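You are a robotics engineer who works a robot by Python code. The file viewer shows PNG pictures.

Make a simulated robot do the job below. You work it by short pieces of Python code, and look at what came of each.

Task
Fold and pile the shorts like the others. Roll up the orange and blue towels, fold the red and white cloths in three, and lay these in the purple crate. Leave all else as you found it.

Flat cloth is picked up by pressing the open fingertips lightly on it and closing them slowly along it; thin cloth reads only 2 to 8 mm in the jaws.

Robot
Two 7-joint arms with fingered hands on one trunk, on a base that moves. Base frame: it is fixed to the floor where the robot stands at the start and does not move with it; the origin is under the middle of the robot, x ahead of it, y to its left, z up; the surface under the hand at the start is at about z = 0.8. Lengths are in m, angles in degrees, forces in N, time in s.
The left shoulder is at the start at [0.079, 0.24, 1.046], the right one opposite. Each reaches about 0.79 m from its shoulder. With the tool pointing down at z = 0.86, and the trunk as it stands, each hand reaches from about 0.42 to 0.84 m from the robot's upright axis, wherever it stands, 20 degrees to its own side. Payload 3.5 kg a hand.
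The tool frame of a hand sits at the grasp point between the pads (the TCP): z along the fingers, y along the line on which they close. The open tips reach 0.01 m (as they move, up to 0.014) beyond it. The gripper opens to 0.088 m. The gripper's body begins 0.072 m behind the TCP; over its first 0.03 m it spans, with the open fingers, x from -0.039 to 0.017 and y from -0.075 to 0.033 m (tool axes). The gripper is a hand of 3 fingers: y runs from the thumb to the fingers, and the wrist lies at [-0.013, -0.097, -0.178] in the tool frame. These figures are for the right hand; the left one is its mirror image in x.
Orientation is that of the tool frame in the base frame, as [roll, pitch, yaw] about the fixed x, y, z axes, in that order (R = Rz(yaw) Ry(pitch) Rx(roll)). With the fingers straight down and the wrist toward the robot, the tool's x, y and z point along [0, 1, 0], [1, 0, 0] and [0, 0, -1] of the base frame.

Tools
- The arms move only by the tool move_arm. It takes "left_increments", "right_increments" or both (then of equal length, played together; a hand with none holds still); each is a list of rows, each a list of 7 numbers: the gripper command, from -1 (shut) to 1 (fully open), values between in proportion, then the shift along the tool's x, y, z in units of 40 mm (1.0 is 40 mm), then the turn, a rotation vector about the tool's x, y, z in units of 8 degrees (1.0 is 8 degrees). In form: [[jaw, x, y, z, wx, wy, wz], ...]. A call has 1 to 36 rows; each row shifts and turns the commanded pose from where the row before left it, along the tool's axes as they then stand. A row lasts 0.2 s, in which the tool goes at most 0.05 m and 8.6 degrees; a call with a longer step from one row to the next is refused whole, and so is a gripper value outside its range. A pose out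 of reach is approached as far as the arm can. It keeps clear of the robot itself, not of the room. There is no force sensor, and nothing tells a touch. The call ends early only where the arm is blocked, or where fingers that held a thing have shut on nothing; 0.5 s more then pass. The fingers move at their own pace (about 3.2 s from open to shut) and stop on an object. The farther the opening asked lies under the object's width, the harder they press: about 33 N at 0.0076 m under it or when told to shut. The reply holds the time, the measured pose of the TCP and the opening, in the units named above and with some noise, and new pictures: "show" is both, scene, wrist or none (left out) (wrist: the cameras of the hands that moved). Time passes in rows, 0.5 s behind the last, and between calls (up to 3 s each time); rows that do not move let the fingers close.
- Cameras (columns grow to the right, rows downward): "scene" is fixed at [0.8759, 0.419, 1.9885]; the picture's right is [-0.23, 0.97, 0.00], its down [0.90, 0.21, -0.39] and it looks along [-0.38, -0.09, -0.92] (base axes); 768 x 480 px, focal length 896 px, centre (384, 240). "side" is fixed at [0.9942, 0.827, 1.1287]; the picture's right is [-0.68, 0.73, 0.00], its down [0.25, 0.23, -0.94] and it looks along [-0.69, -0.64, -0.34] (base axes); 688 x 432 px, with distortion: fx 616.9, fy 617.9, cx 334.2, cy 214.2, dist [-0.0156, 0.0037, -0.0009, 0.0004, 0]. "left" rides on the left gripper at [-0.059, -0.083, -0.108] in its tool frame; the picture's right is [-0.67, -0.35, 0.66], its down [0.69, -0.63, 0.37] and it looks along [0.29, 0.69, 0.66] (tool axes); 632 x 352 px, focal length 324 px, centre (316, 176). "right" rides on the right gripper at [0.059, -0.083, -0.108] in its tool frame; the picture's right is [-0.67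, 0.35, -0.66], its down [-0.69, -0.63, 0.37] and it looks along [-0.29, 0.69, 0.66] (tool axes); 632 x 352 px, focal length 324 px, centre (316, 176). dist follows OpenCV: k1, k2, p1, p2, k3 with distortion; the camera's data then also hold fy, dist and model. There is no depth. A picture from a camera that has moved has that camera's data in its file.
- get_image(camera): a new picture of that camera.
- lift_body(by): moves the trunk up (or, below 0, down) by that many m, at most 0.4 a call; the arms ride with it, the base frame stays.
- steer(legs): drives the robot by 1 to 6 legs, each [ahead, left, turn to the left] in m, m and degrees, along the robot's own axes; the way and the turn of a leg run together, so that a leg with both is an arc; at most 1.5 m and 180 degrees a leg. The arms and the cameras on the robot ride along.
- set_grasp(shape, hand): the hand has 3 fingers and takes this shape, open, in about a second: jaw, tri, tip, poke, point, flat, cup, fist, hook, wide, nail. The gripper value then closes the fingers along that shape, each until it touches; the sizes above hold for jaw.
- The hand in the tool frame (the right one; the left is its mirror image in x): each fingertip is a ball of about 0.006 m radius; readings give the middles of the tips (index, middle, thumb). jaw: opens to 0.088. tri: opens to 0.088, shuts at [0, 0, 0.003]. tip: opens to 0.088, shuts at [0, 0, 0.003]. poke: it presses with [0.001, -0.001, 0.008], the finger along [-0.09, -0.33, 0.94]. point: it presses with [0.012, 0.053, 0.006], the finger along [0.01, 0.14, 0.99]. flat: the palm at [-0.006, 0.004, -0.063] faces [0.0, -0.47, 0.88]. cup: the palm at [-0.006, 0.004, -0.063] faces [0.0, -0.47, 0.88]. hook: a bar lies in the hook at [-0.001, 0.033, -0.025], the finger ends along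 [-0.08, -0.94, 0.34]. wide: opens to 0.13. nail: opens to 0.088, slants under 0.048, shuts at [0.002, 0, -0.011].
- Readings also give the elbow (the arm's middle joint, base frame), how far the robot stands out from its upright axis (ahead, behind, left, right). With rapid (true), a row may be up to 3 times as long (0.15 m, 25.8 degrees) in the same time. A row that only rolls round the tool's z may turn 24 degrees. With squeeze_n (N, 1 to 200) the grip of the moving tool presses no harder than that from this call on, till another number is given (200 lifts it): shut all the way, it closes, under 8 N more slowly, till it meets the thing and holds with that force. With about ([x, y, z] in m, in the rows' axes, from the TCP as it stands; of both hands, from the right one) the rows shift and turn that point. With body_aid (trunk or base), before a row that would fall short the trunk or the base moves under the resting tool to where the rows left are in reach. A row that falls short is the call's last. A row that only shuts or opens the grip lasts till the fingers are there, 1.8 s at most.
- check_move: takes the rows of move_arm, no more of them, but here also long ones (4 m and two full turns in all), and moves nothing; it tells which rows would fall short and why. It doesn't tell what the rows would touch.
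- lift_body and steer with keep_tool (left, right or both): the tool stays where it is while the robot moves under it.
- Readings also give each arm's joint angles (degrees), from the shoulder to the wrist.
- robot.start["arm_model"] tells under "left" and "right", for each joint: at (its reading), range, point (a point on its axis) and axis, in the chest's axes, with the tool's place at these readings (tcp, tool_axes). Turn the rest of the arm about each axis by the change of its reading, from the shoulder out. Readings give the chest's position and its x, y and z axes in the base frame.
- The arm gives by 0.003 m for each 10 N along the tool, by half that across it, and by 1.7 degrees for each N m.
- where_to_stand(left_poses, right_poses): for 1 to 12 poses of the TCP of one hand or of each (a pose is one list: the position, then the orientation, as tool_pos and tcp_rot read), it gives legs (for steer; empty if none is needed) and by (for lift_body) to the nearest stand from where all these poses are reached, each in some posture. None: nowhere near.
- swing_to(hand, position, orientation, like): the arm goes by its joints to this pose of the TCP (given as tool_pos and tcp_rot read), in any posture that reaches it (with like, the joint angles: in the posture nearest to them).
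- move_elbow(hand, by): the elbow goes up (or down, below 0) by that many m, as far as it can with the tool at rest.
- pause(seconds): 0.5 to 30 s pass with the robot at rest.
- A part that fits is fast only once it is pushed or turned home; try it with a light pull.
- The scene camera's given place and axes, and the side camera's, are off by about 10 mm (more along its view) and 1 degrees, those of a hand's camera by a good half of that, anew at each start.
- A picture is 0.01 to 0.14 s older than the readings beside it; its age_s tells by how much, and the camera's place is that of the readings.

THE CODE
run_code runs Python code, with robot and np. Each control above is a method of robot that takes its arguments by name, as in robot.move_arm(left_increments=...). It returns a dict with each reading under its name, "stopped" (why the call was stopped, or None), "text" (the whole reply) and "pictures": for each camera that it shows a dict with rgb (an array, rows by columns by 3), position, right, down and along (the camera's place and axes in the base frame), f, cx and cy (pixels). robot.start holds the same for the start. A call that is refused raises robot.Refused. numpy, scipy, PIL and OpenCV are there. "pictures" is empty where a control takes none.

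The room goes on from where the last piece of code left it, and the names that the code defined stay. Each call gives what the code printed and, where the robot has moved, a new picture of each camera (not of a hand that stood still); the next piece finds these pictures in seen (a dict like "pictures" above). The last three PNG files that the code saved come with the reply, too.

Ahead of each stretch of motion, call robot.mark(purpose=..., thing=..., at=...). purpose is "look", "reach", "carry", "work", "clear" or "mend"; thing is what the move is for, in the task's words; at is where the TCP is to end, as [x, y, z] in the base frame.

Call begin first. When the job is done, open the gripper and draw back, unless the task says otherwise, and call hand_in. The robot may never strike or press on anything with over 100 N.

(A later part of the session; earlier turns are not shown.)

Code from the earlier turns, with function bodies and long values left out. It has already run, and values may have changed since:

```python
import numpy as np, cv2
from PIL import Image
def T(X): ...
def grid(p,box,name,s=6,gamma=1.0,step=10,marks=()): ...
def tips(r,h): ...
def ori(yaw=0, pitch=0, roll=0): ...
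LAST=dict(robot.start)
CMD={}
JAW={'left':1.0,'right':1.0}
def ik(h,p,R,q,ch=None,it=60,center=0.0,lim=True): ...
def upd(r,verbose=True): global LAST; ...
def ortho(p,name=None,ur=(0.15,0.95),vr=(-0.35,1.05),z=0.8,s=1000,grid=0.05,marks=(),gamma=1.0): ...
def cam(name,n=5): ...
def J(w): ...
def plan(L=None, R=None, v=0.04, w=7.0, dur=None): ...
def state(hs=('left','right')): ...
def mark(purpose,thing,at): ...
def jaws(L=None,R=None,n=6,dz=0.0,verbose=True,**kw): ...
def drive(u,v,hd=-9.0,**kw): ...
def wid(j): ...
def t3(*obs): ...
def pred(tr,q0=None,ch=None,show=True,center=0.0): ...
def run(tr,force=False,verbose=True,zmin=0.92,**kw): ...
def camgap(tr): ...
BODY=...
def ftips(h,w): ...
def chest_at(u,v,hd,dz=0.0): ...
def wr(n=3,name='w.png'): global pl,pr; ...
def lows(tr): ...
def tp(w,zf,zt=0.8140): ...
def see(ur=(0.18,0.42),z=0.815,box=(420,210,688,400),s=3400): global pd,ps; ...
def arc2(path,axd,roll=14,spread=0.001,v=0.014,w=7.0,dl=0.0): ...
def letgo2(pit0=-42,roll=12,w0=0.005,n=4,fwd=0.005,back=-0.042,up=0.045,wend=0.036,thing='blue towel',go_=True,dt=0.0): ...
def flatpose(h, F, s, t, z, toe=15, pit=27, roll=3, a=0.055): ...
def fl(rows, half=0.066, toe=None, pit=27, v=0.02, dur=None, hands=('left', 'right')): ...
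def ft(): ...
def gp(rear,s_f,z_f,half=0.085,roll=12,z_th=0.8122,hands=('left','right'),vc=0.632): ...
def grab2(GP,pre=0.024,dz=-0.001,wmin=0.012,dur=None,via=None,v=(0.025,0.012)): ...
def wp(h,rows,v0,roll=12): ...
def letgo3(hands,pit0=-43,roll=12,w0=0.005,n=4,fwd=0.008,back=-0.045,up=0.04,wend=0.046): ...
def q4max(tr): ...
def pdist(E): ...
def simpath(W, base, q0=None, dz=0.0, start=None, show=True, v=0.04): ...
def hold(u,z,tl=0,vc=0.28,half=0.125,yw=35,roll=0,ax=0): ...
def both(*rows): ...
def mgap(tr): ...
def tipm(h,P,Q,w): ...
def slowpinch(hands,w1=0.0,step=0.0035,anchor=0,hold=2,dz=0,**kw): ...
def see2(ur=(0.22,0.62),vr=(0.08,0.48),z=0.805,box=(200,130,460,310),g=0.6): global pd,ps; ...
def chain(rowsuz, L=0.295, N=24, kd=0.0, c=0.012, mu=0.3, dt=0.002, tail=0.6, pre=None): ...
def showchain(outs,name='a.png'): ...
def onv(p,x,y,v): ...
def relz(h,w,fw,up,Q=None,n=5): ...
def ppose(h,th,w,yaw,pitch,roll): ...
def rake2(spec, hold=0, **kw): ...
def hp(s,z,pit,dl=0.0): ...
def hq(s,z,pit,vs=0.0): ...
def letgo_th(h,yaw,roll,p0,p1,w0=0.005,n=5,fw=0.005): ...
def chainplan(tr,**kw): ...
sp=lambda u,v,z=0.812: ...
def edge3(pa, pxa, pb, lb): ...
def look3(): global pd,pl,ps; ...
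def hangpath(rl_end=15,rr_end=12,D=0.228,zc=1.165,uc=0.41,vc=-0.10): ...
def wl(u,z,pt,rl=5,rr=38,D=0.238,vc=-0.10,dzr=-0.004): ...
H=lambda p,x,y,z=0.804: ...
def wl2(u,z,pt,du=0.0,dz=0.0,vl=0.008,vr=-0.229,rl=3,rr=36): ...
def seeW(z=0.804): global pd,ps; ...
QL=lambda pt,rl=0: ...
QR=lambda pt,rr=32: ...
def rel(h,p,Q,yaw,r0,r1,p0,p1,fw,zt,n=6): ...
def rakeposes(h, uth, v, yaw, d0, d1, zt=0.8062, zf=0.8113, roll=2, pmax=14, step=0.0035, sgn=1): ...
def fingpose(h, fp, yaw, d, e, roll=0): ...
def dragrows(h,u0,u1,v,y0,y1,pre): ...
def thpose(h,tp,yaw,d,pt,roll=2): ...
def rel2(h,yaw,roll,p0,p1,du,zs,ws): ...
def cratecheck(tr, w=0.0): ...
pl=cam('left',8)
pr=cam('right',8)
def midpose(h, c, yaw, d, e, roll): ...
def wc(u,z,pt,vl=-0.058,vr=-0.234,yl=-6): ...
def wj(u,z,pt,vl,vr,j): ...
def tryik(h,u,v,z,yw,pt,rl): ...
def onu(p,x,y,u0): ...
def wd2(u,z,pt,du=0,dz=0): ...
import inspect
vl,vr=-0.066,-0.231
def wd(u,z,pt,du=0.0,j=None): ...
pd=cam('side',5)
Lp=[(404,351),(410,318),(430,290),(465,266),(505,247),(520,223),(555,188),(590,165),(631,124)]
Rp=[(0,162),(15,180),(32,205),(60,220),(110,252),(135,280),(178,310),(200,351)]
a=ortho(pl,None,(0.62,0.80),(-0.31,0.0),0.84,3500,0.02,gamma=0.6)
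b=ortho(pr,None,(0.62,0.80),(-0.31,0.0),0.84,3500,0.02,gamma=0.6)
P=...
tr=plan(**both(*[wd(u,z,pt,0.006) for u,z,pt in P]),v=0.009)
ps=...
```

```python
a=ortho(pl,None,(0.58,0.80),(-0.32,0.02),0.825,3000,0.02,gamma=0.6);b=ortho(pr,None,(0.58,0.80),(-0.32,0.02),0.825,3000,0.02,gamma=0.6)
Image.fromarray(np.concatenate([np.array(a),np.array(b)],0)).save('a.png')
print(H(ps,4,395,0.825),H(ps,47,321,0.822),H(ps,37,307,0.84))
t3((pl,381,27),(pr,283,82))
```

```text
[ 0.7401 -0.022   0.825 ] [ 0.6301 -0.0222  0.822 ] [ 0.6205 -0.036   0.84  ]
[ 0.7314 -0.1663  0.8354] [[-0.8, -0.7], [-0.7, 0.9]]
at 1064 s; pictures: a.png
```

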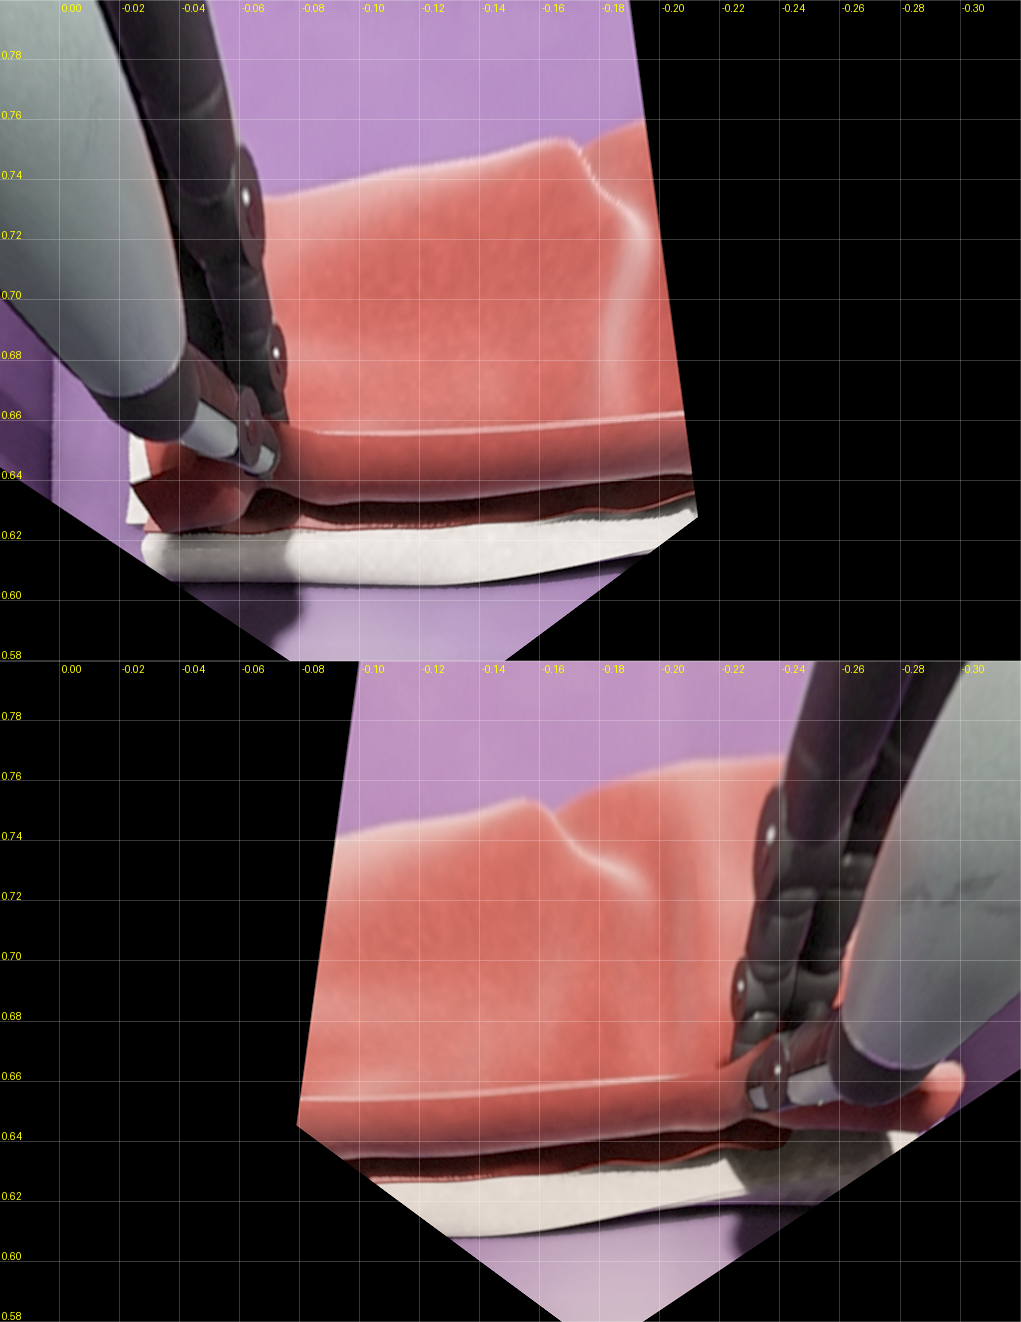

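```python
S=[(0.647,0.838,0.017,-2),(0.647,0.837,0.022,2),(0.646,0.836,0.028,7),(0.644,0.835,0.034,11),(0.641,0.835,0.040,15),(0.639,0.838,0.045,17)]
tr={}
for h,v,yw,du in (('left',-0.066,-6,0),('right',-0.231,6,0.006)):
    f0=T(CMD[h][0]+CMD[h][1]@ftips(h,0.0)[:2].mean(0));print(h,f0)
    tr[h]=[fingpose(h,(uu+du,f0[1],z),yw,d,e,6)[:2]+(J(0.04),) for uu,z,d,e in S]
tr=chainplan(tr,L=[((0.627,-0.062,0.872),ori(-6,-15,-6),J(0.04)),((0.635,-0.04,0.95),ori(-6,-13,-6),J(0.04))],R=[((0.633,-0.233,0.872),ori(6,-15,6),J(0.04)),((0.635,-0.245,0.95),ori(6,-13,6),J(0.04))],v=0.016)
print(len(tr['left']),mgap(tr),camgap(tr).min(),cratecheck(tr),lows(tr));pred(tr)
print([np.round(T(x[0]),3).tolist() for x in tr['left']])
```

```text
left [ 0.6471 -0.0649  0.8386]
right [ 0.6531 -0.2321  0.8386]
15 0.024073695751082088 0.08007369575108211 {'left': (np.float64(0.0231), ('near', 0, 12)), 'right': (np.float64(0.0245), ('near', 0, 12))} {'left': np.float64(0.8297), 'right': np.float64(0.8297)}
 pred left q [88, 26, -32, 72, 91, -124, 88] el end [0.41 0.18 1.01] min z 0.92 v 0.17..0.21 err 0.0003
 pred right q [90, 49, -47, 76, 104, -105, 69] el end [ 0.36 -0.44  1.05] min z 0.96 v -0.46..-0.43 err 0.0003
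[[0.638, -0.066, 0.84], [0.636, -0.066, 0.84], [0.632, -0.065, 0.84], [0.628, -0.065, 0.841], [0.622, -0.065, 0.842], [0.618, -0.064, 0.847], [0.622, -0.064, 0.855], [0.626, -0.062, 0.869], [0.628, -0.06, 0.882], [0.63, -0.057, 0.896], [0.632, -0.052, 0.912], [0.633, -0.048, 0.926], [0.634, -0.044, 0.938], [0.635, -0.041, 0.947], [0.635, -0.04, 0.95]]
at 1064 s; pictures: none, as the robot has not moved
```

```python
mark('clear','red cloth',(0.635,-0.142,0.95))
r=run(tr,force=True,zmin=0.89);state()
wr()
a=ortho(pl,None,(0.58,0.90),(-0.32,0.02),0.825,2200,0.02,gamma=0.6);b=ortho(pr,None,(0.58,0.90),(-0.32,0.02),0.825,2200,0.02,gamma=0.6)
Image.fromarray(np.concatenate([np.array(a),np.array(b)],1)).save('a.png')
ps=cam('scene',4);grid(ps,(0,220,160,480),'b.png',s=4.2,gamma=0.7,step=20)
```

```text
t 1067.1 base [-0.0059 -0.0542] -10.8 chest [ 0.0437 -0.057   1.0597]
  left [ 0.6356 -0.0403  0.9493] err mm [ 0.6 -0.3 -0.7] 0.4 deg w 0.0406 tipz [0.9345 0.9332 0.9476] q [89, 26, -32, 72, 91, -124, 88] el [0.41 0.19 1.01]
  right [ 0.6366 -0.2454  0.9496] err mm [ 1.6 -0.4 -0.4] 0.3 deg w 0.0397 tipz [0.9347 0.9335 0.9469] q [90, 50, -47, 77, 105, -105, 69] el [ 0.36 -0.44  1.06]
t 1067.1 base [-0.0059 -0.0542] -10.8 chest [ 0.0437 -0.057   1.0597]
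  left [ 0.6356 -0.0403  0.9493] err mm [ 0.6 -0.3 -0.7] 0.4 deg w 0.0406 tipz [0.9345 0.9332 0.9476] q [89, 26, -32, 72, 91, -124, 88] el [0.41 0.19 1.01]
  right [ 0.6366 -0.2454  0.9496] err mm [ 1.6 -0.4 -0.4] 0.3 deg w 0.0397 tipz [0.9347 0.9335 0.9469] q [90, 50, -47, 77, 105, -105, 69] el [ 0.36 -0.44  1.06]
at 1067 s; pictures: scene, right, left, side, w.png, a.png, b.png
```

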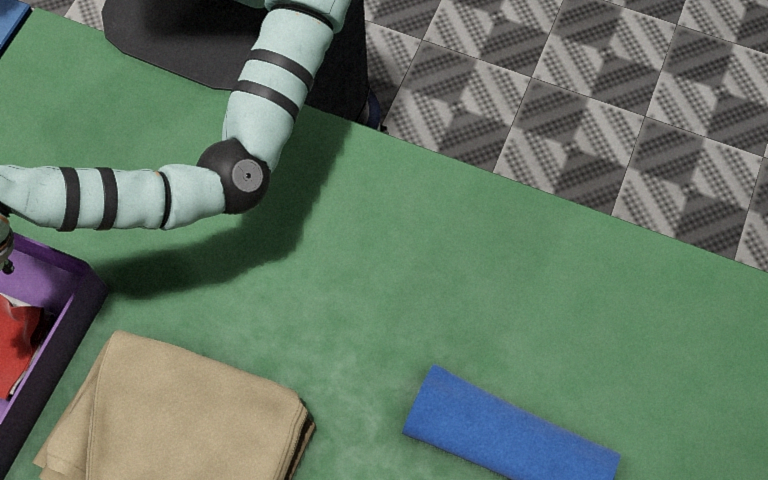

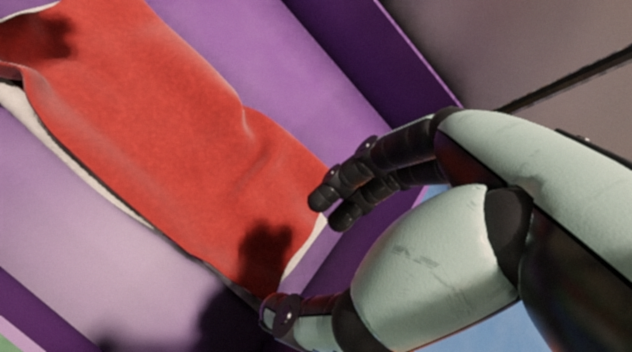

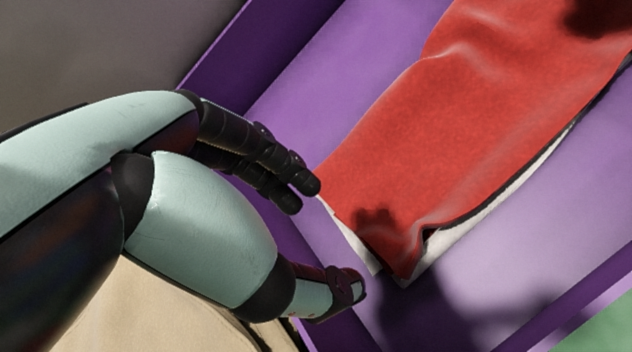

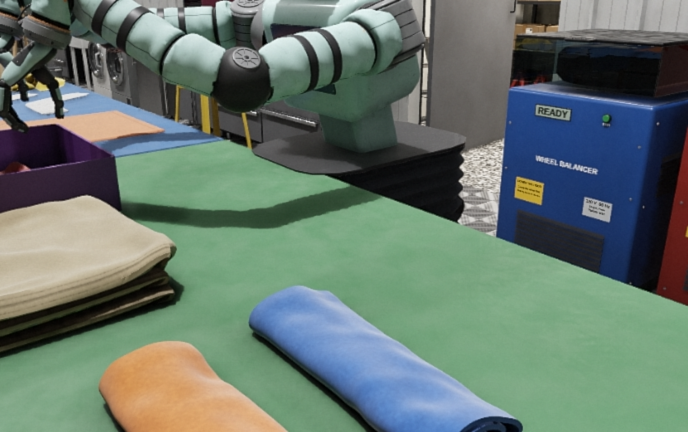

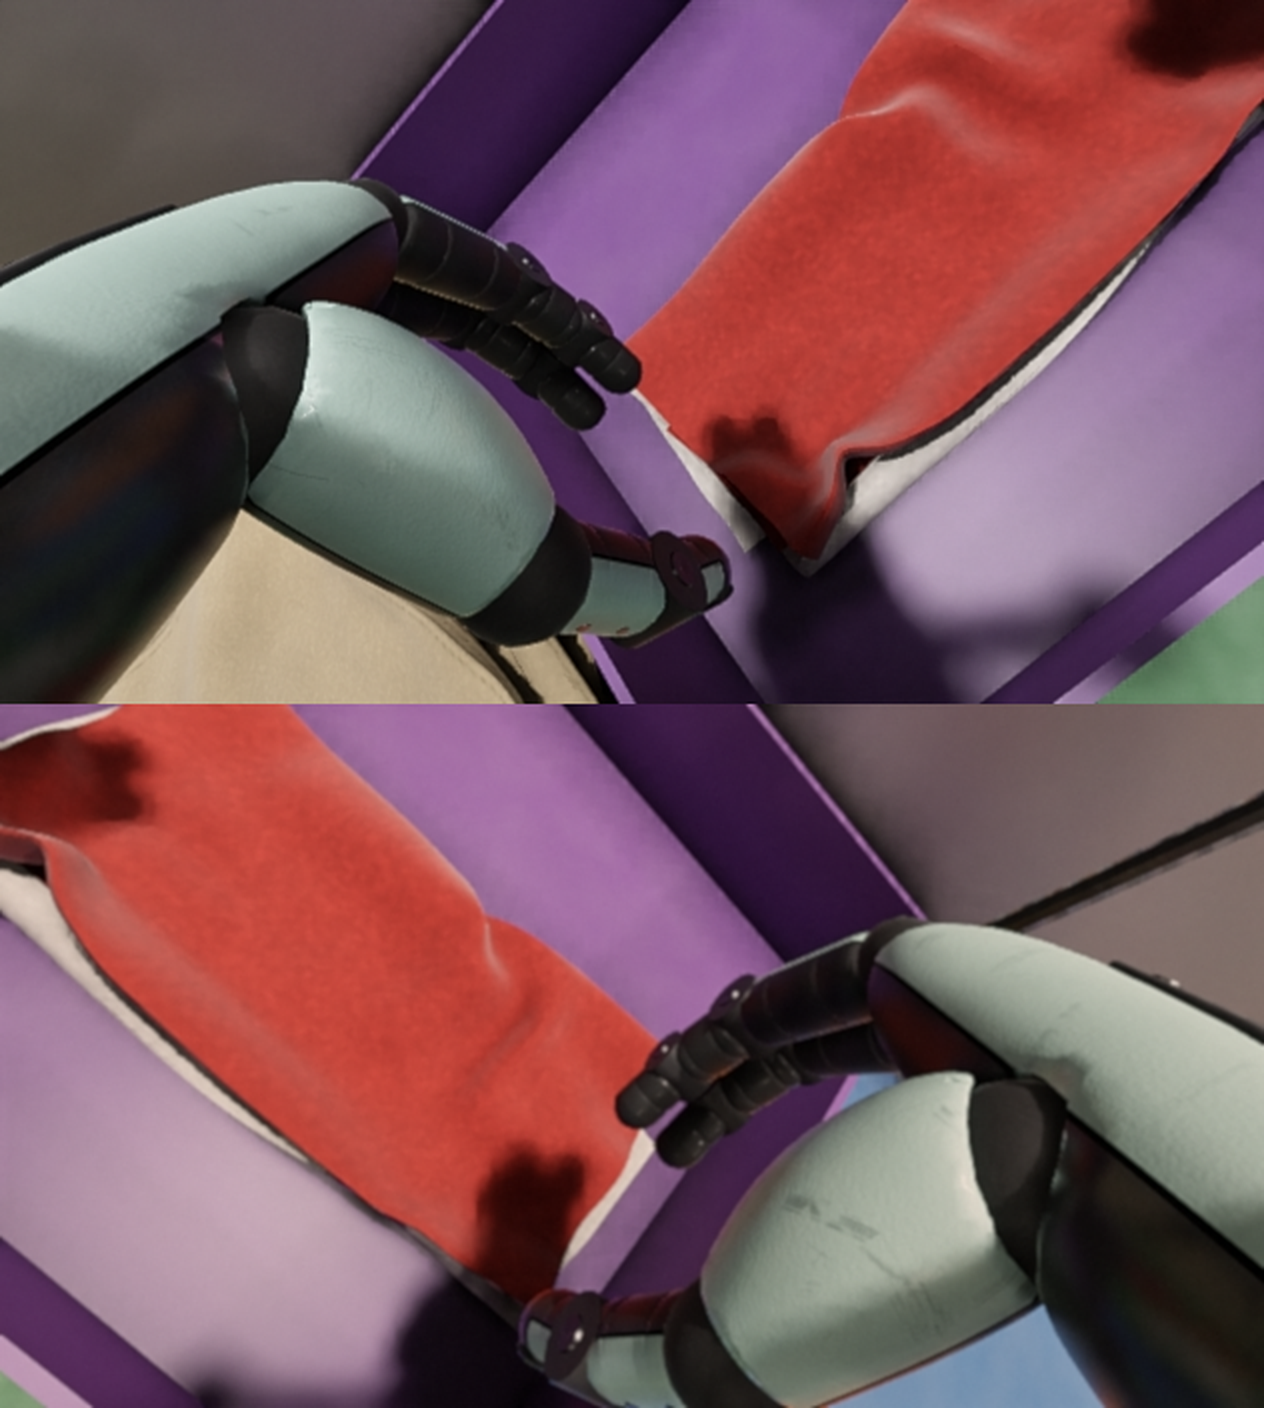

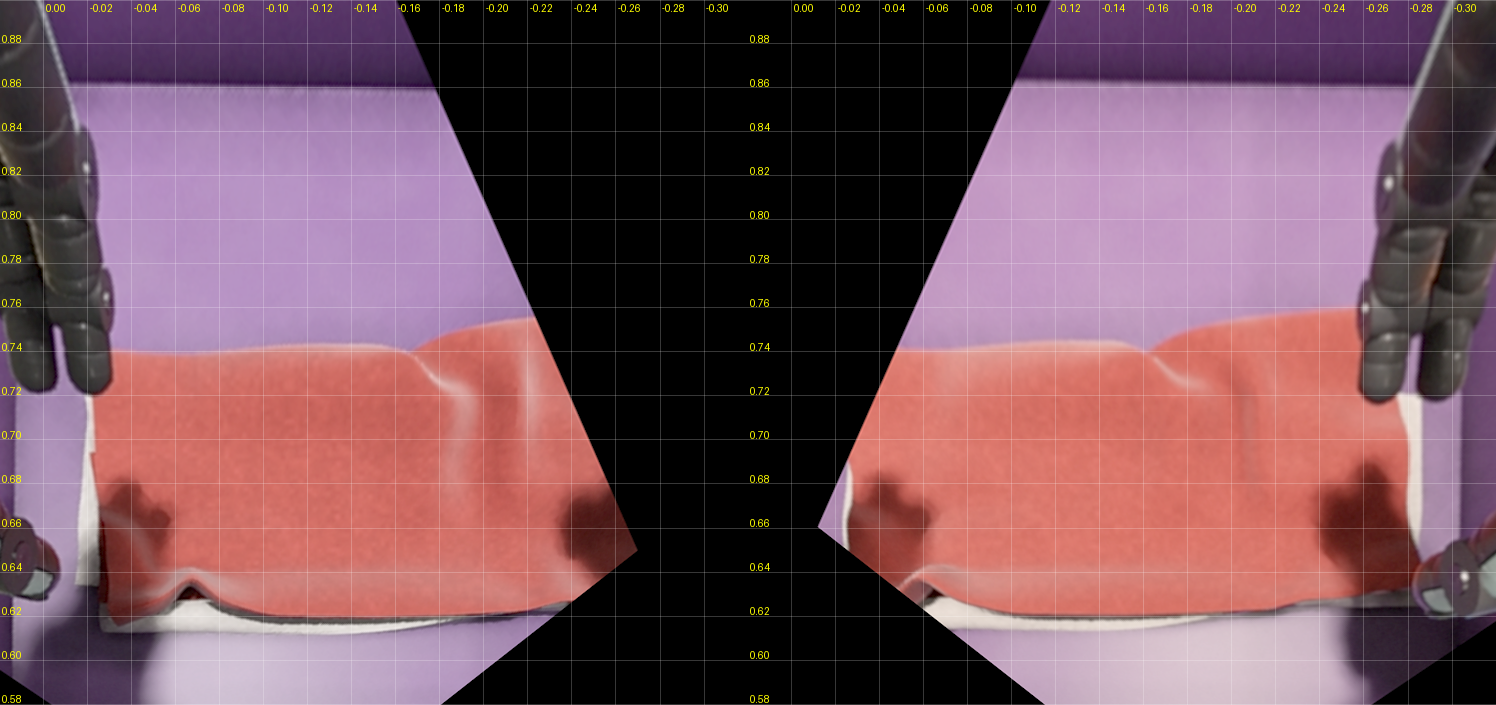

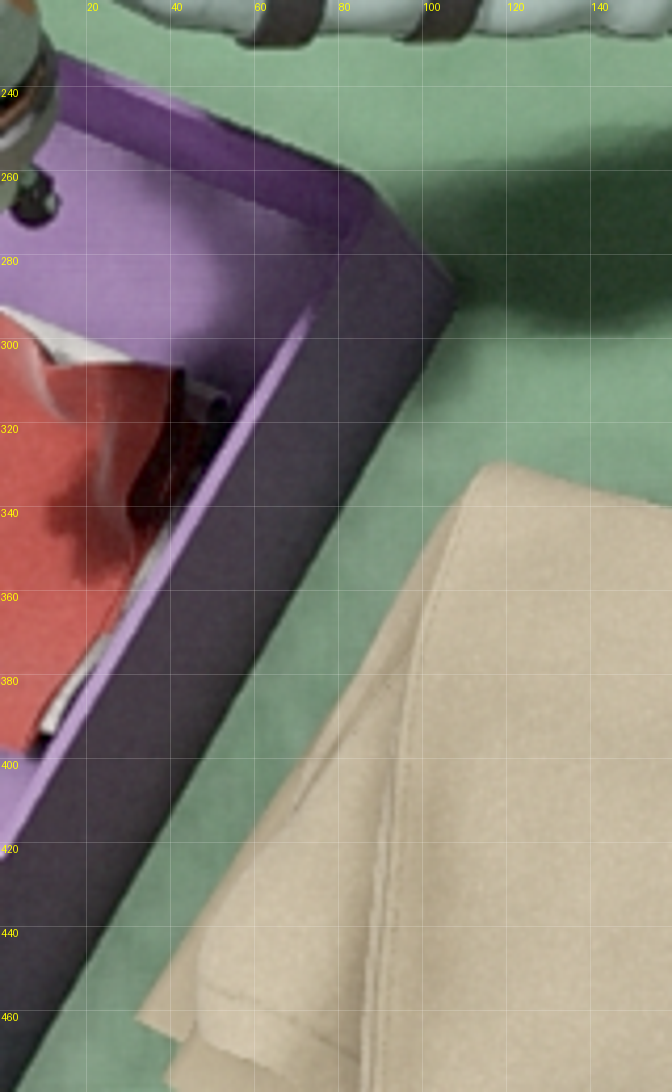

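```python
pd=cam('side',8);ps=cam('scene',6)
grid(pd,(230,270,540,432),'a.png',s=4.4,gamma=0.7,step=20)
grid(pd,(80,320,320,432),'b.png',s=5,gamma=0.7,step=20)
ortho(ps,'c.png',(0.44,0.70),(0.42,0.82),0.82,3000,0.02,gamma=0.7)
print(BODY)
```

```text
[[ 0.005  0.006  0.003  0.006]
 [-0.009  0.006  0.003  0.006]
 [ 0.    -0.007  0.003  0.006]
 [ 0.01   0.022 -0.012  0.009]
 [-0.014  0.022 -0.012  0.009]
 [ 0.01   0.033 -0.035  0.01 ]
 [-0.014  0.033 -0.035  0.01 ]
 [ 0.01   0.022 -0.075  0.012]
 [-0.016  0.022 -0.075  0.012]
 [ 0.    -0.022 -0.012  0.009]
 [ 0.    -0.033 -0.045  0.013]
 [ 0.    -0.035 -0.075  0.02 ]
 [-0.01  -0.065 -0.12   0.043]
 [ 0.062 -0.086 -0.115  0.028]
 [-0.013 -0.097 -0.178  0.058]]
at 1067 s; pictures: a.png, b.png, c.png
```

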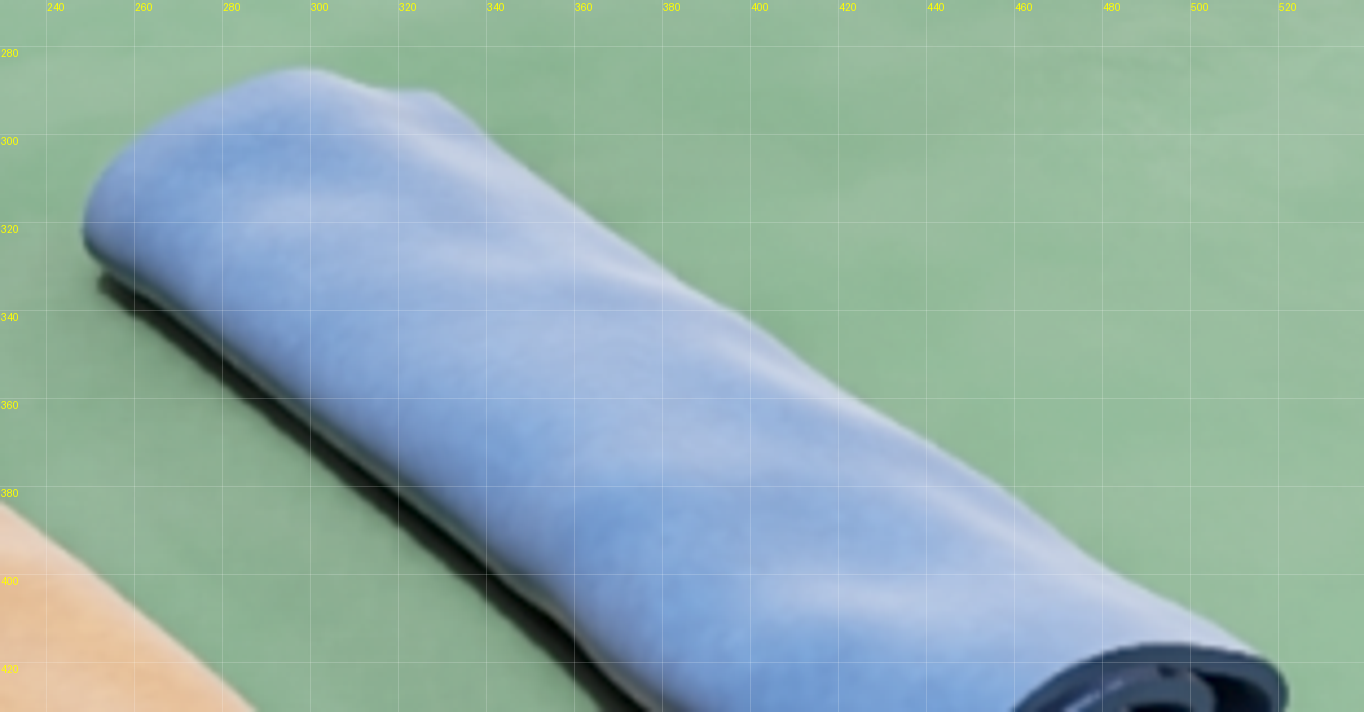

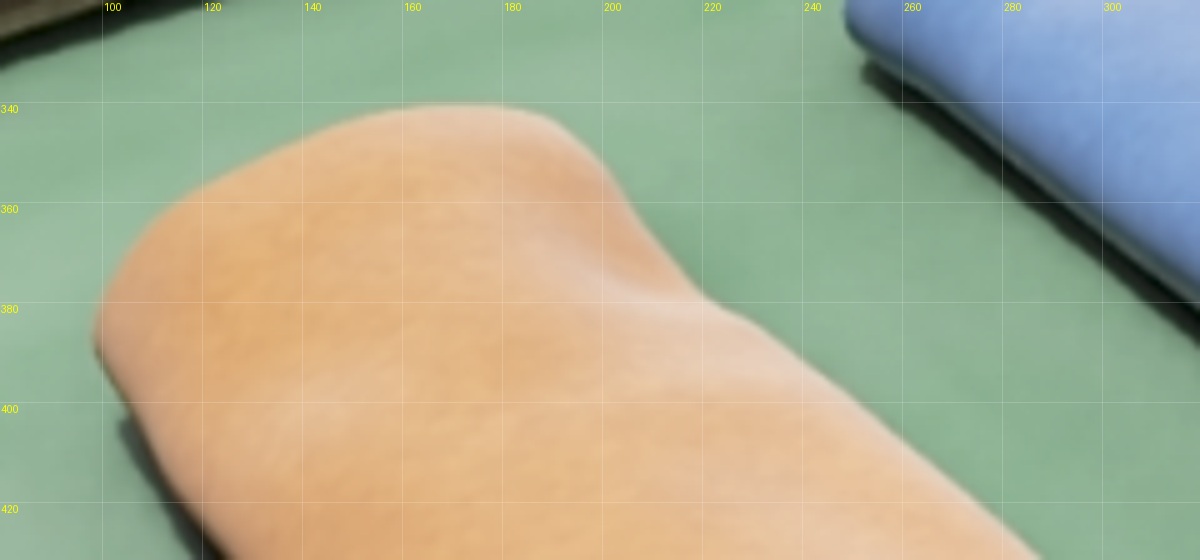

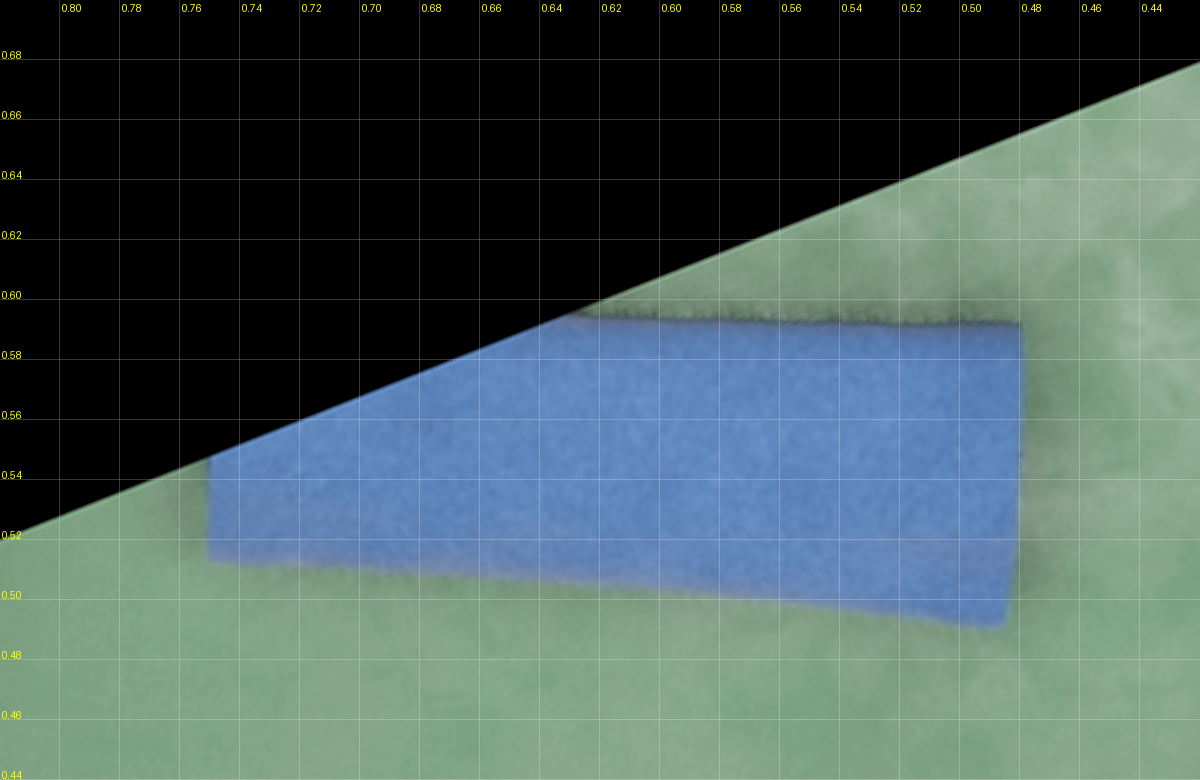

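```python
import linecache,re
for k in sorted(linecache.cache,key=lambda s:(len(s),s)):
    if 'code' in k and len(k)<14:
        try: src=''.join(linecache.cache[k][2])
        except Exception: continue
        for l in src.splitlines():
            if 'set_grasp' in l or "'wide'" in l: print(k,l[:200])
print([k for k in LAST.keys()])
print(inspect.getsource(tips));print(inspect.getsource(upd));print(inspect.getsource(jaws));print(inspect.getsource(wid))
for base in [(-0.08,0.48,-9),(-0.08,0.53,-9),(-0.10,0.56,-10),(-0.06,0.50,-5)]:
    for ro in (8,14):
        print(base,ro)
        W=dict(L=[((0.55,0.69,0.90),ori(-2,3,-ro),1),((0.55,0.69,0.812),None,1),((0.55,0.69,0.812),ori(-2,9,-ro),1),((0.55,0.66,0.99),ori(-2,18,-ro),1)],R=[((0.545,0.54,0.90),ori(-2,3,ro),1),((0.545,0.54,0.812),None,1),((0.545,0.54,0.812),ori(-2,9,ro),1),((0.545,0.51,0.99),ori(-2,18,ro),1)])
        tr,q=simpath(W,base)
        ch=chest_at(*base,0);qq=np.array(LAST['left_joint angles'],float);E=[]
        for p,Q,j in tr['left']: qq,e,el,m=ik('left',p,Q,qq,ch,it=20);E.append(T(el))
        print('   panel dist %.3f'%pdist(E).min())
```

```text
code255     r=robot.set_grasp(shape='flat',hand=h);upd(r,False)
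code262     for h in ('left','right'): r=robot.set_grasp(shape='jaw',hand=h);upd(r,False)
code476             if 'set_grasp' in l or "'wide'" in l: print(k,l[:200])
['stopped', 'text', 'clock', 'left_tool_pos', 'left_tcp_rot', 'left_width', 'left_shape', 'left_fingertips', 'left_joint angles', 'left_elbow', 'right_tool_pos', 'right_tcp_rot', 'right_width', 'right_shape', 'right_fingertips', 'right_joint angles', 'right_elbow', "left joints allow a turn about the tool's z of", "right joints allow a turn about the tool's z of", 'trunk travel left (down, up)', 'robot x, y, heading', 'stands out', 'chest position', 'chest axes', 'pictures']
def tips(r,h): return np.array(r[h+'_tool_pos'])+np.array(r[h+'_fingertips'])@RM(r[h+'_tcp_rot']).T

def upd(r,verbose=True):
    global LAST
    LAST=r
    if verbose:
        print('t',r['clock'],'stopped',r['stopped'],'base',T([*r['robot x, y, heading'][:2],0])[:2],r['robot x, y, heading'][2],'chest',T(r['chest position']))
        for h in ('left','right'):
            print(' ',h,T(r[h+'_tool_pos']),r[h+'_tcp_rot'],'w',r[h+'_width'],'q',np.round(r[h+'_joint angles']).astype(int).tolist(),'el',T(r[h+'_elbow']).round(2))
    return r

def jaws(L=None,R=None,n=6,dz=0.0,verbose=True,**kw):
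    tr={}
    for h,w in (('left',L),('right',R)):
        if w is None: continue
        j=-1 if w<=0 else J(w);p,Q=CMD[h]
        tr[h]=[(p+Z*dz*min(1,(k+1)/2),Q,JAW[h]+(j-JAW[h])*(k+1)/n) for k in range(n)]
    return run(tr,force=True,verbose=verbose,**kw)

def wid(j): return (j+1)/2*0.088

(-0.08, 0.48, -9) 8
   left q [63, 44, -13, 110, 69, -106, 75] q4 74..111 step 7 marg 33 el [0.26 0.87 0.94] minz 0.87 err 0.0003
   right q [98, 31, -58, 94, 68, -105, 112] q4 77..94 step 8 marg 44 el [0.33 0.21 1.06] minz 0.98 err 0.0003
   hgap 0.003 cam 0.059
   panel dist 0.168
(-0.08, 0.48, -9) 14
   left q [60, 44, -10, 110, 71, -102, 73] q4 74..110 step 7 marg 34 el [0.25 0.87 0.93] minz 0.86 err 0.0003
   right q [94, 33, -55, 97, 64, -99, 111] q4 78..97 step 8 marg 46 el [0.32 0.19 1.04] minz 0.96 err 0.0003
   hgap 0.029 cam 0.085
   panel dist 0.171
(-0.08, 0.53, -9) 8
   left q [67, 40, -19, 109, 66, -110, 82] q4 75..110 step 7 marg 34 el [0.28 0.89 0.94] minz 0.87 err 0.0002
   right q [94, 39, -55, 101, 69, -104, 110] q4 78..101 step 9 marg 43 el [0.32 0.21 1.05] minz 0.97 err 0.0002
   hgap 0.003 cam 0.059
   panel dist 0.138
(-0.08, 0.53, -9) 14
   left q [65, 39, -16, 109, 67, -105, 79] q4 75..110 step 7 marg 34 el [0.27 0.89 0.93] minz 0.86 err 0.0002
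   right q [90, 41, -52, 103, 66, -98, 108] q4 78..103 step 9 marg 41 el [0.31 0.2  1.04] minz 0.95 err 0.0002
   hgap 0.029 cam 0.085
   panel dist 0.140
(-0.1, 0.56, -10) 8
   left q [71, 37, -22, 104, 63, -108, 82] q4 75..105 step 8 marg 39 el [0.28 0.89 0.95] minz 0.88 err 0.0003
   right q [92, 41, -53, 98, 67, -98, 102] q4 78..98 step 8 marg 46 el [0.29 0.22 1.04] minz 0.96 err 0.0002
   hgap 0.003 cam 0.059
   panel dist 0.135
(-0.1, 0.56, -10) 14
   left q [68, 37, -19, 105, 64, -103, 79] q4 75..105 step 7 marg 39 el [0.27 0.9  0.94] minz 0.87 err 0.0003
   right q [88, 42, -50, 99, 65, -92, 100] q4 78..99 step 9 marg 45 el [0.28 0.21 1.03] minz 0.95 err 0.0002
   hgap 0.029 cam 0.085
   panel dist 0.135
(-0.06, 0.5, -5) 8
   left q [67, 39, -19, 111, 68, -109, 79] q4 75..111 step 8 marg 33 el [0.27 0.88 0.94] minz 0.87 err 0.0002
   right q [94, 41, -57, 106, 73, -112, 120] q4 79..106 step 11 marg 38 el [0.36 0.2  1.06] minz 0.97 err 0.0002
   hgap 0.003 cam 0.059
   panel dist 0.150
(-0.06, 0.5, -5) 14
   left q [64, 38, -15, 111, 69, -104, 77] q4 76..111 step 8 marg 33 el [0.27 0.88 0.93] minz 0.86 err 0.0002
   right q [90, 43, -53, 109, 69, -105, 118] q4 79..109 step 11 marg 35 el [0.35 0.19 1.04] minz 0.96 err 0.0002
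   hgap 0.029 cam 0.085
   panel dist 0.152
at 1067 s; pictures: none, as the robot has not moved
```

```python
def simq(W,base,q0=None,start=None,dz=0.0):
    tr,q=simpath(W,base,q0=q0,start=start,dz=dz)
    ch=chest_at(*base,dz);qq=np.array((q0 or {}).get('left',LAST['left_joint angles']),float);E=[]
    for p,Q,j in tr['left']: qq,e,el,m=ik('left',p,Q,qq,ch,it=20);E.append(T(el))
    print('   panel dist %.3f'%pdist(E).min());return tr,q
def pair(u,vc,z,pt,ax=0.0,half=0.0825,yw=6,ro=6,j=None):
    a=np.radians(ax);return ((u-np.sin(a)*half,vc+np.cos(a)*half,z),ori(ax-yw,pt,-ro),j),((u+np.sin(a)*half,vc-np.cos(a)*half,z),ori(ax+yw,pt,ro),j)
for base in [(-0.12,0.52,-9),(-0.12,0.58,-10),(-0.14,0.62,-10),(-0.10,0.56,-5)]:
    print(base)
    tr,q=simq(both(pair(0.548,0.615,0.90,3,-2),pair(0.548,0.615,0.812,3,-2),pair(0.548,0.615,0.812,9,-2),pair(0.548,0.56,0.99,18,-2)),base)
print('crate')
tr,q=simq(both(pair(0.70,-0.146,0.99,18),pair(0.82,-0.146,0.93,28),pair(0.80,-0.146,0.83,25),pair(0.83,-0.146,0.825,28)),(-0.005,-0.052,-10.8))
print(cratecheck(tr))
print(LAST['trunk travel left (down, up)'],LAST['stands out'])
```

```text
(-0.12, 0.52, -9)
   left q [71, 37, -19, 98, 64, -100, 67] q4 74..98 step 7 marg 41 el [0.25 0.86 0.95] minz 0.88 err 0.0002
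   right q [92, 41, -52, 93, 66, -91, 91] q4 72..93 step 8 marg 48 el [0.28 0.19 1.04] minz 0.97 err 0.0002
   hgap 0.030 cam 0.086
   panel dist 0.173
(-0.12, 0.58, -10)
   left q [75, 32, -24, 96, 60, -102, 73] q4 75..97 step 7 marg 42 el [0.27 0.88 0.96] minz 0.89 err 0.0002
   right q [87, 47, -48, 96, 67, -88, 85] q4 78..96 step 9 marg 48 el [0.25 0.21 1.04] minz 0.96 err 0.0002
   hgap 0.030 cam 0.086
   panel dist 0.139
(-0.14, 0.62, -10)
   left q [80, 27, -28, 87, 56, -98, 72] q4 74..88 step 10 marg 44 el [0.26 0.89 0.97] minz 0.90 err 0.0002
   right q [85, 50, -46, 93, 68, -82, 76] q4 75..93 step 11 marg 51 el [0.22 0.23 1.03] minz 0.96 err 0.0002
   hgap 0.030 cam 0.086
   panel dist 0.139
(-0.1, 0.56, -5)
   left q [76, 29, -25, 97, 61, -102, 72] q4 76..98 step 9 marg 43 el [0.27 0.88 0.96] minz 0.89 err 0.0002
   right q [85, 54, -48, 106, 70, -94, 94] q4 80..106 step 10 marg 38 el [0.29 0.19 1.04] minz 0.96 err 0.0002
   hgap 0.030 cam 0.086
   panel dist 0.145
crate
   left q [95, 5, -78, 5, 53, -17, 56] q4 5..81 step 33 marg 3 el [0.39 0.06 1.  ] minz 0.97 err 0.0090
   right q [86, 22, -48, 24, 63, -20, 15] q4 24..87 step 24 marg 22 el [ 0.39 -0.31  0.98] minz 0.96 err 0.0003
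   hgap 0.035 cam 0.091
   panel dist 0.820
{'left': (np.float64(-0.0003), ('left', 13, 14)), 'right': (np.float64(-0.0009), ('right', 13, 14))}
[-0.144, 0.311] [0.71, 0.26, 0.33, 0.44]
at 1067 s; pictures: none, as the robot has not moved
```

```python
mark('reach','blue towel',(0.548,0.615,0.815))
drive(-0.12,0.58,-10)
for h in ('left','right'):
    r=robot.set_grasp(shape='wide',hand=h);upd(r,False);JAW[h]=1.0
    print(h,r[h+'_width'],r[h+'_fingertips'])
jw=2*0.112/0.13-1
tr=plan(**both(pair(0.545,0.60,0.925,0,-2,j=jw),pair(0.548,0.615,0.875,2,-2,j=jw)),v=0.028)
print(len(tr['left']),mgap(tr),camgap(tr).min());pred(tr)
r=run(tr,force=True,zmin=0.88)
for h in ('left','right'): print(h,r[h+'_width'],r[h+'_fingertips'])
wr();pd=cam('side',5);grid(pd,(200,150,600,432),'a.png',s=3.2,gamma=0.7,step=20)
```

```text
t 1071.1 base [-0.1244  0.5817] -8.8 chest [-0.0732  0.582   1.0597]
  left [0.5174 0.6192 0.9497] err mm [0. 0. 0.] 0.0 deg w 0.0406 tipz [0.9352 0.9339 0.9477] q [88, 26, -32, 73, 91, -124, 89] el [0.28 0.84 1.01]
  right [0.5257 0.4146 0.9504] err mm [0. 0. 0.] 0.0 deg w 0.0397 tipz [0.9355 0.9343 0.9477] q [90, 50, -47, 77, 105, -105, 69] el [0.25 0.21 1.06]
left 0.1283 [[-0.0052, 0.0699, -0.0115], [0.009, 0.069, -0.0103], [0.0009, -0.0702, -0.0107]]
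right 0.1286 [[0.0047, 0.0699, -0.0117], [-0.0093, 0.0692, -0.01], [-0.0006, -0.0699, -0.0121]]
8 0.02822384859510303 0.08422384859510303
 pred left q [69, 34, -27, 85, 68, -97, 64] el end [0.25 0.91 0.94] min z 0.94 v 0.84..0.91 err 0.0003
 pred right q [85, 36, -54, 81, 72, -87, 83] el end [0.27 0.27 1.  ] min z 1.00 v 0.22..0.27 err 0.0002
t 1075.6 base [-0.1244  0.5817] -8.8 chest [-0.0731  0.5823  1.0597]
  left [0.5507 0.6976 0.8752] err mm [-0.2  0.2  0.2] 0.3 deg w 0.1117 tipz [0.8772 0.8747 0.873 ] q [70, 34, -28, 86, 68, -97, 65] el [0.24 0.91 0.94]
  right [0.5447 0.5315 0.8749] err mm [-0.4 -1.1 -0.1] 0.3 deg w 0.1117 tipz [0.8768 0.874  0.8726] q [85, 36, -54, 82, 72, -88, 83] el [0.27 0.27 1.  ]
left 0.1117 [[-0.0048, 0.061, -0.0054], [0.0093, 0.0622, -0.0044], [-0.0008, -0.0616, -0.0059]]
right 0.1117 [[0.0048, 0.061, -0.0054], [-0.01, 0.0621, -0.0042], [0.0, -0.0622, -0.0058]]
at 1076 s; pictures: scene, right, left, side, w.png, a.png
```

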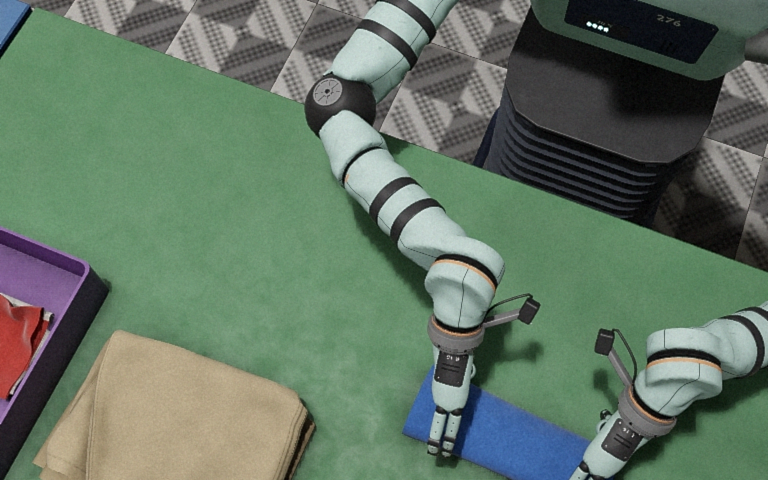

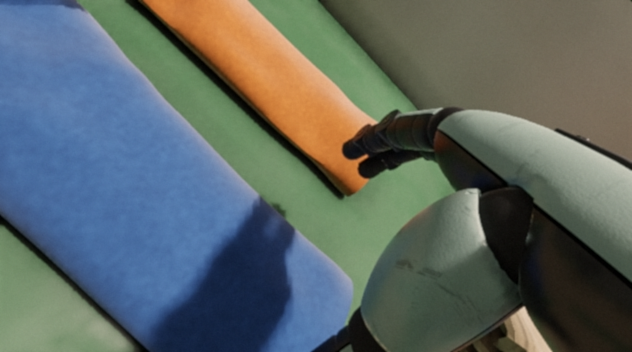

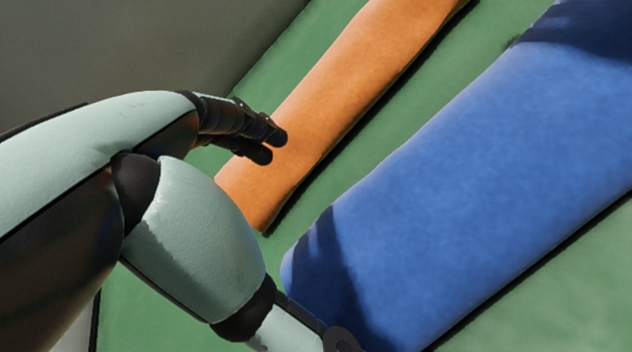

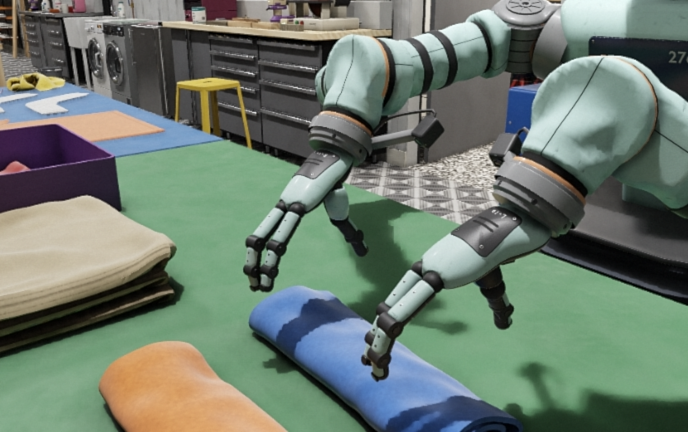

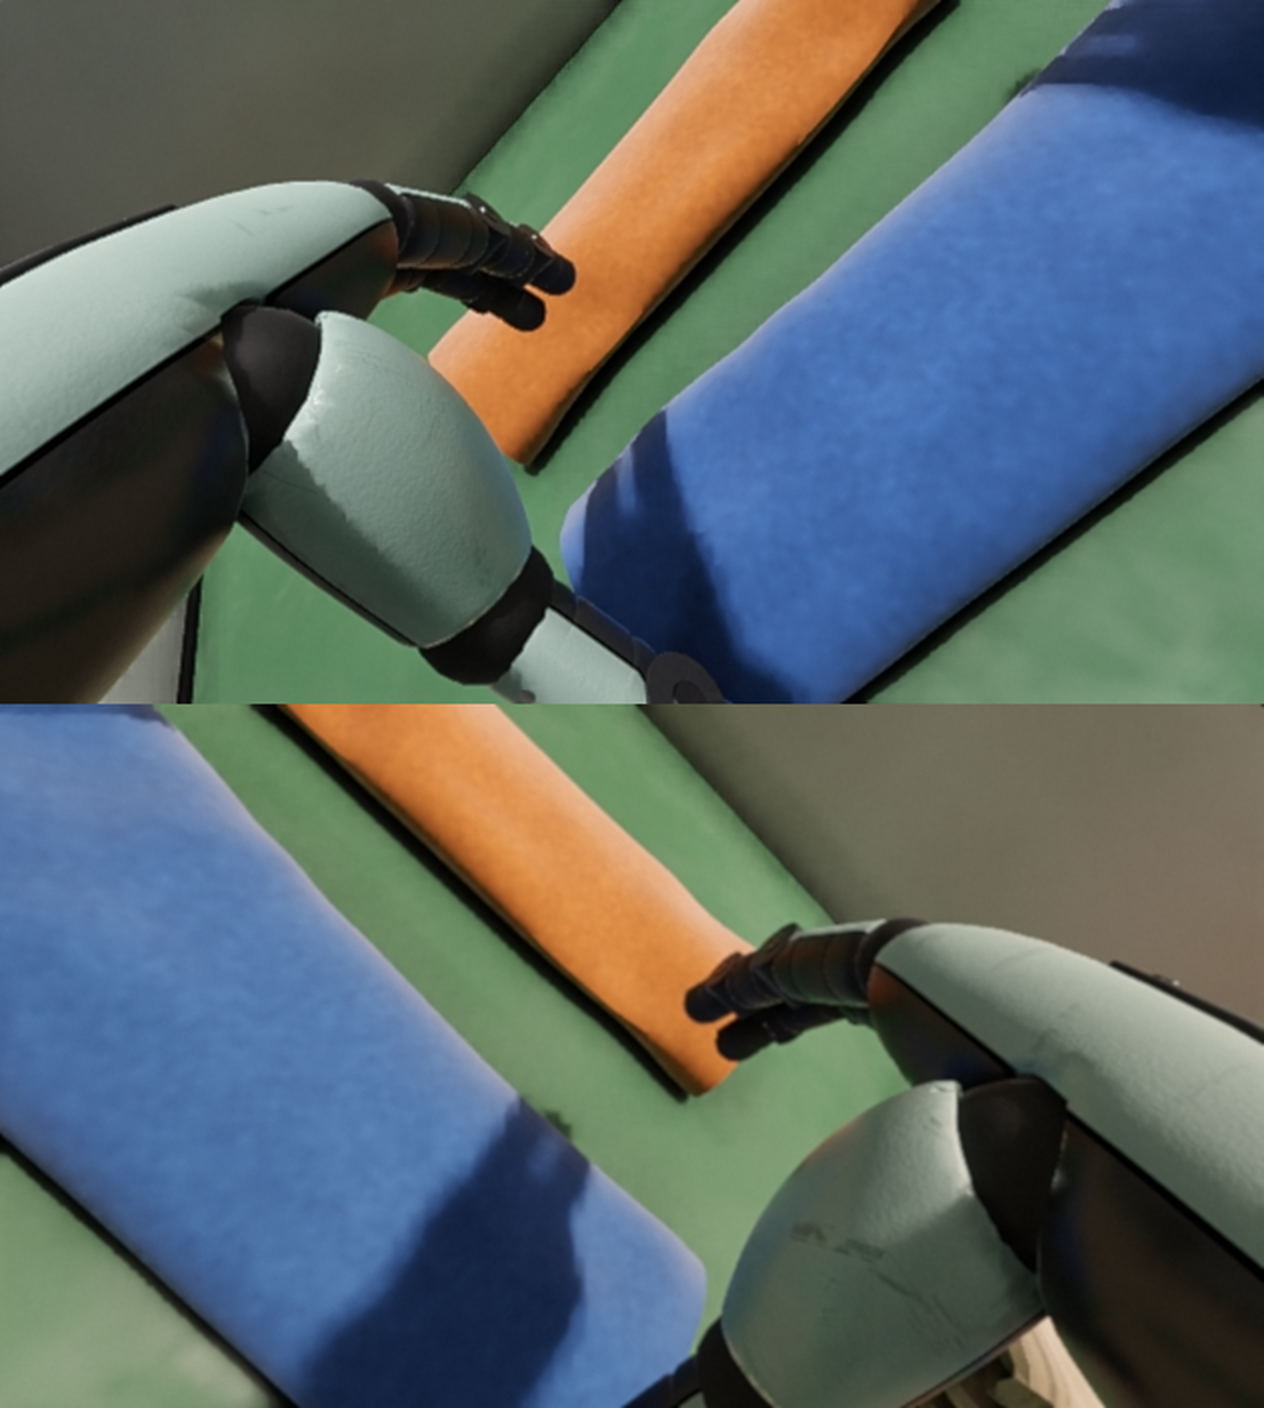

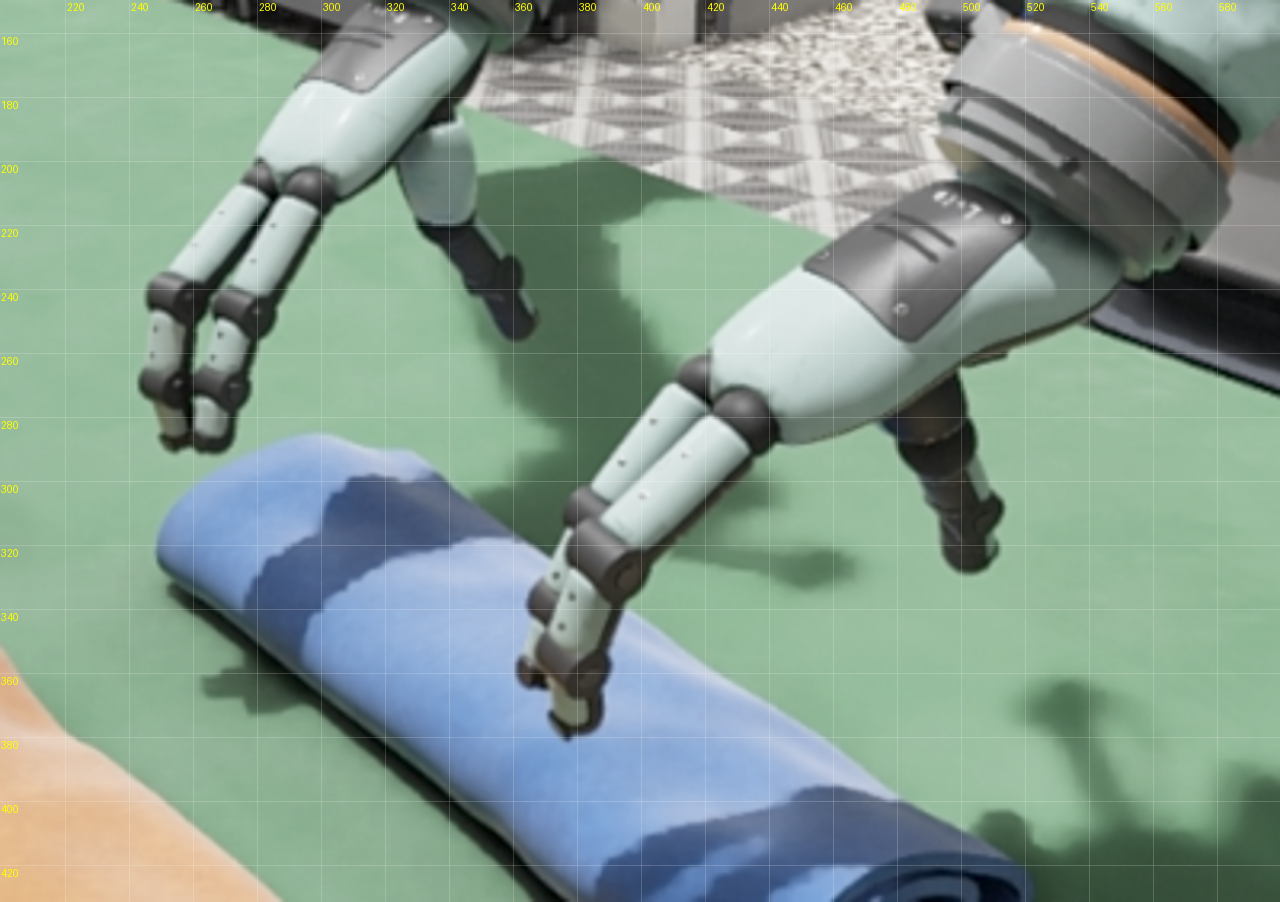

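```python
a=ortho(pl,None,(0.46,0.82),(0.44,0.80),0.82,2000,0.02,gamma=0.7);b=ortho(pr,None,(0.46,0.82),(0.44,0.80),0.82,2000,0.02,gamma=0.7)
Image.fromarray(np.concatenate([np.array(a),np.array(b)],1)).save('a.png')
for h in ('left','right'): print([np.round(T(x),4).tolist() for x in tips(LAST,h)])
```

```text
[[0.6102, 0.6848, 0.8832], [0.6135, 0.6984, 0.8807], [0.4895, 0.7063, 0.879]]
[[0.605, 0.54, 0.8828], [0.6073, 0.5255, 0.88], [0.4826, 0.5264, 0.8786]]
at 1076 s; pictures: a.png
```

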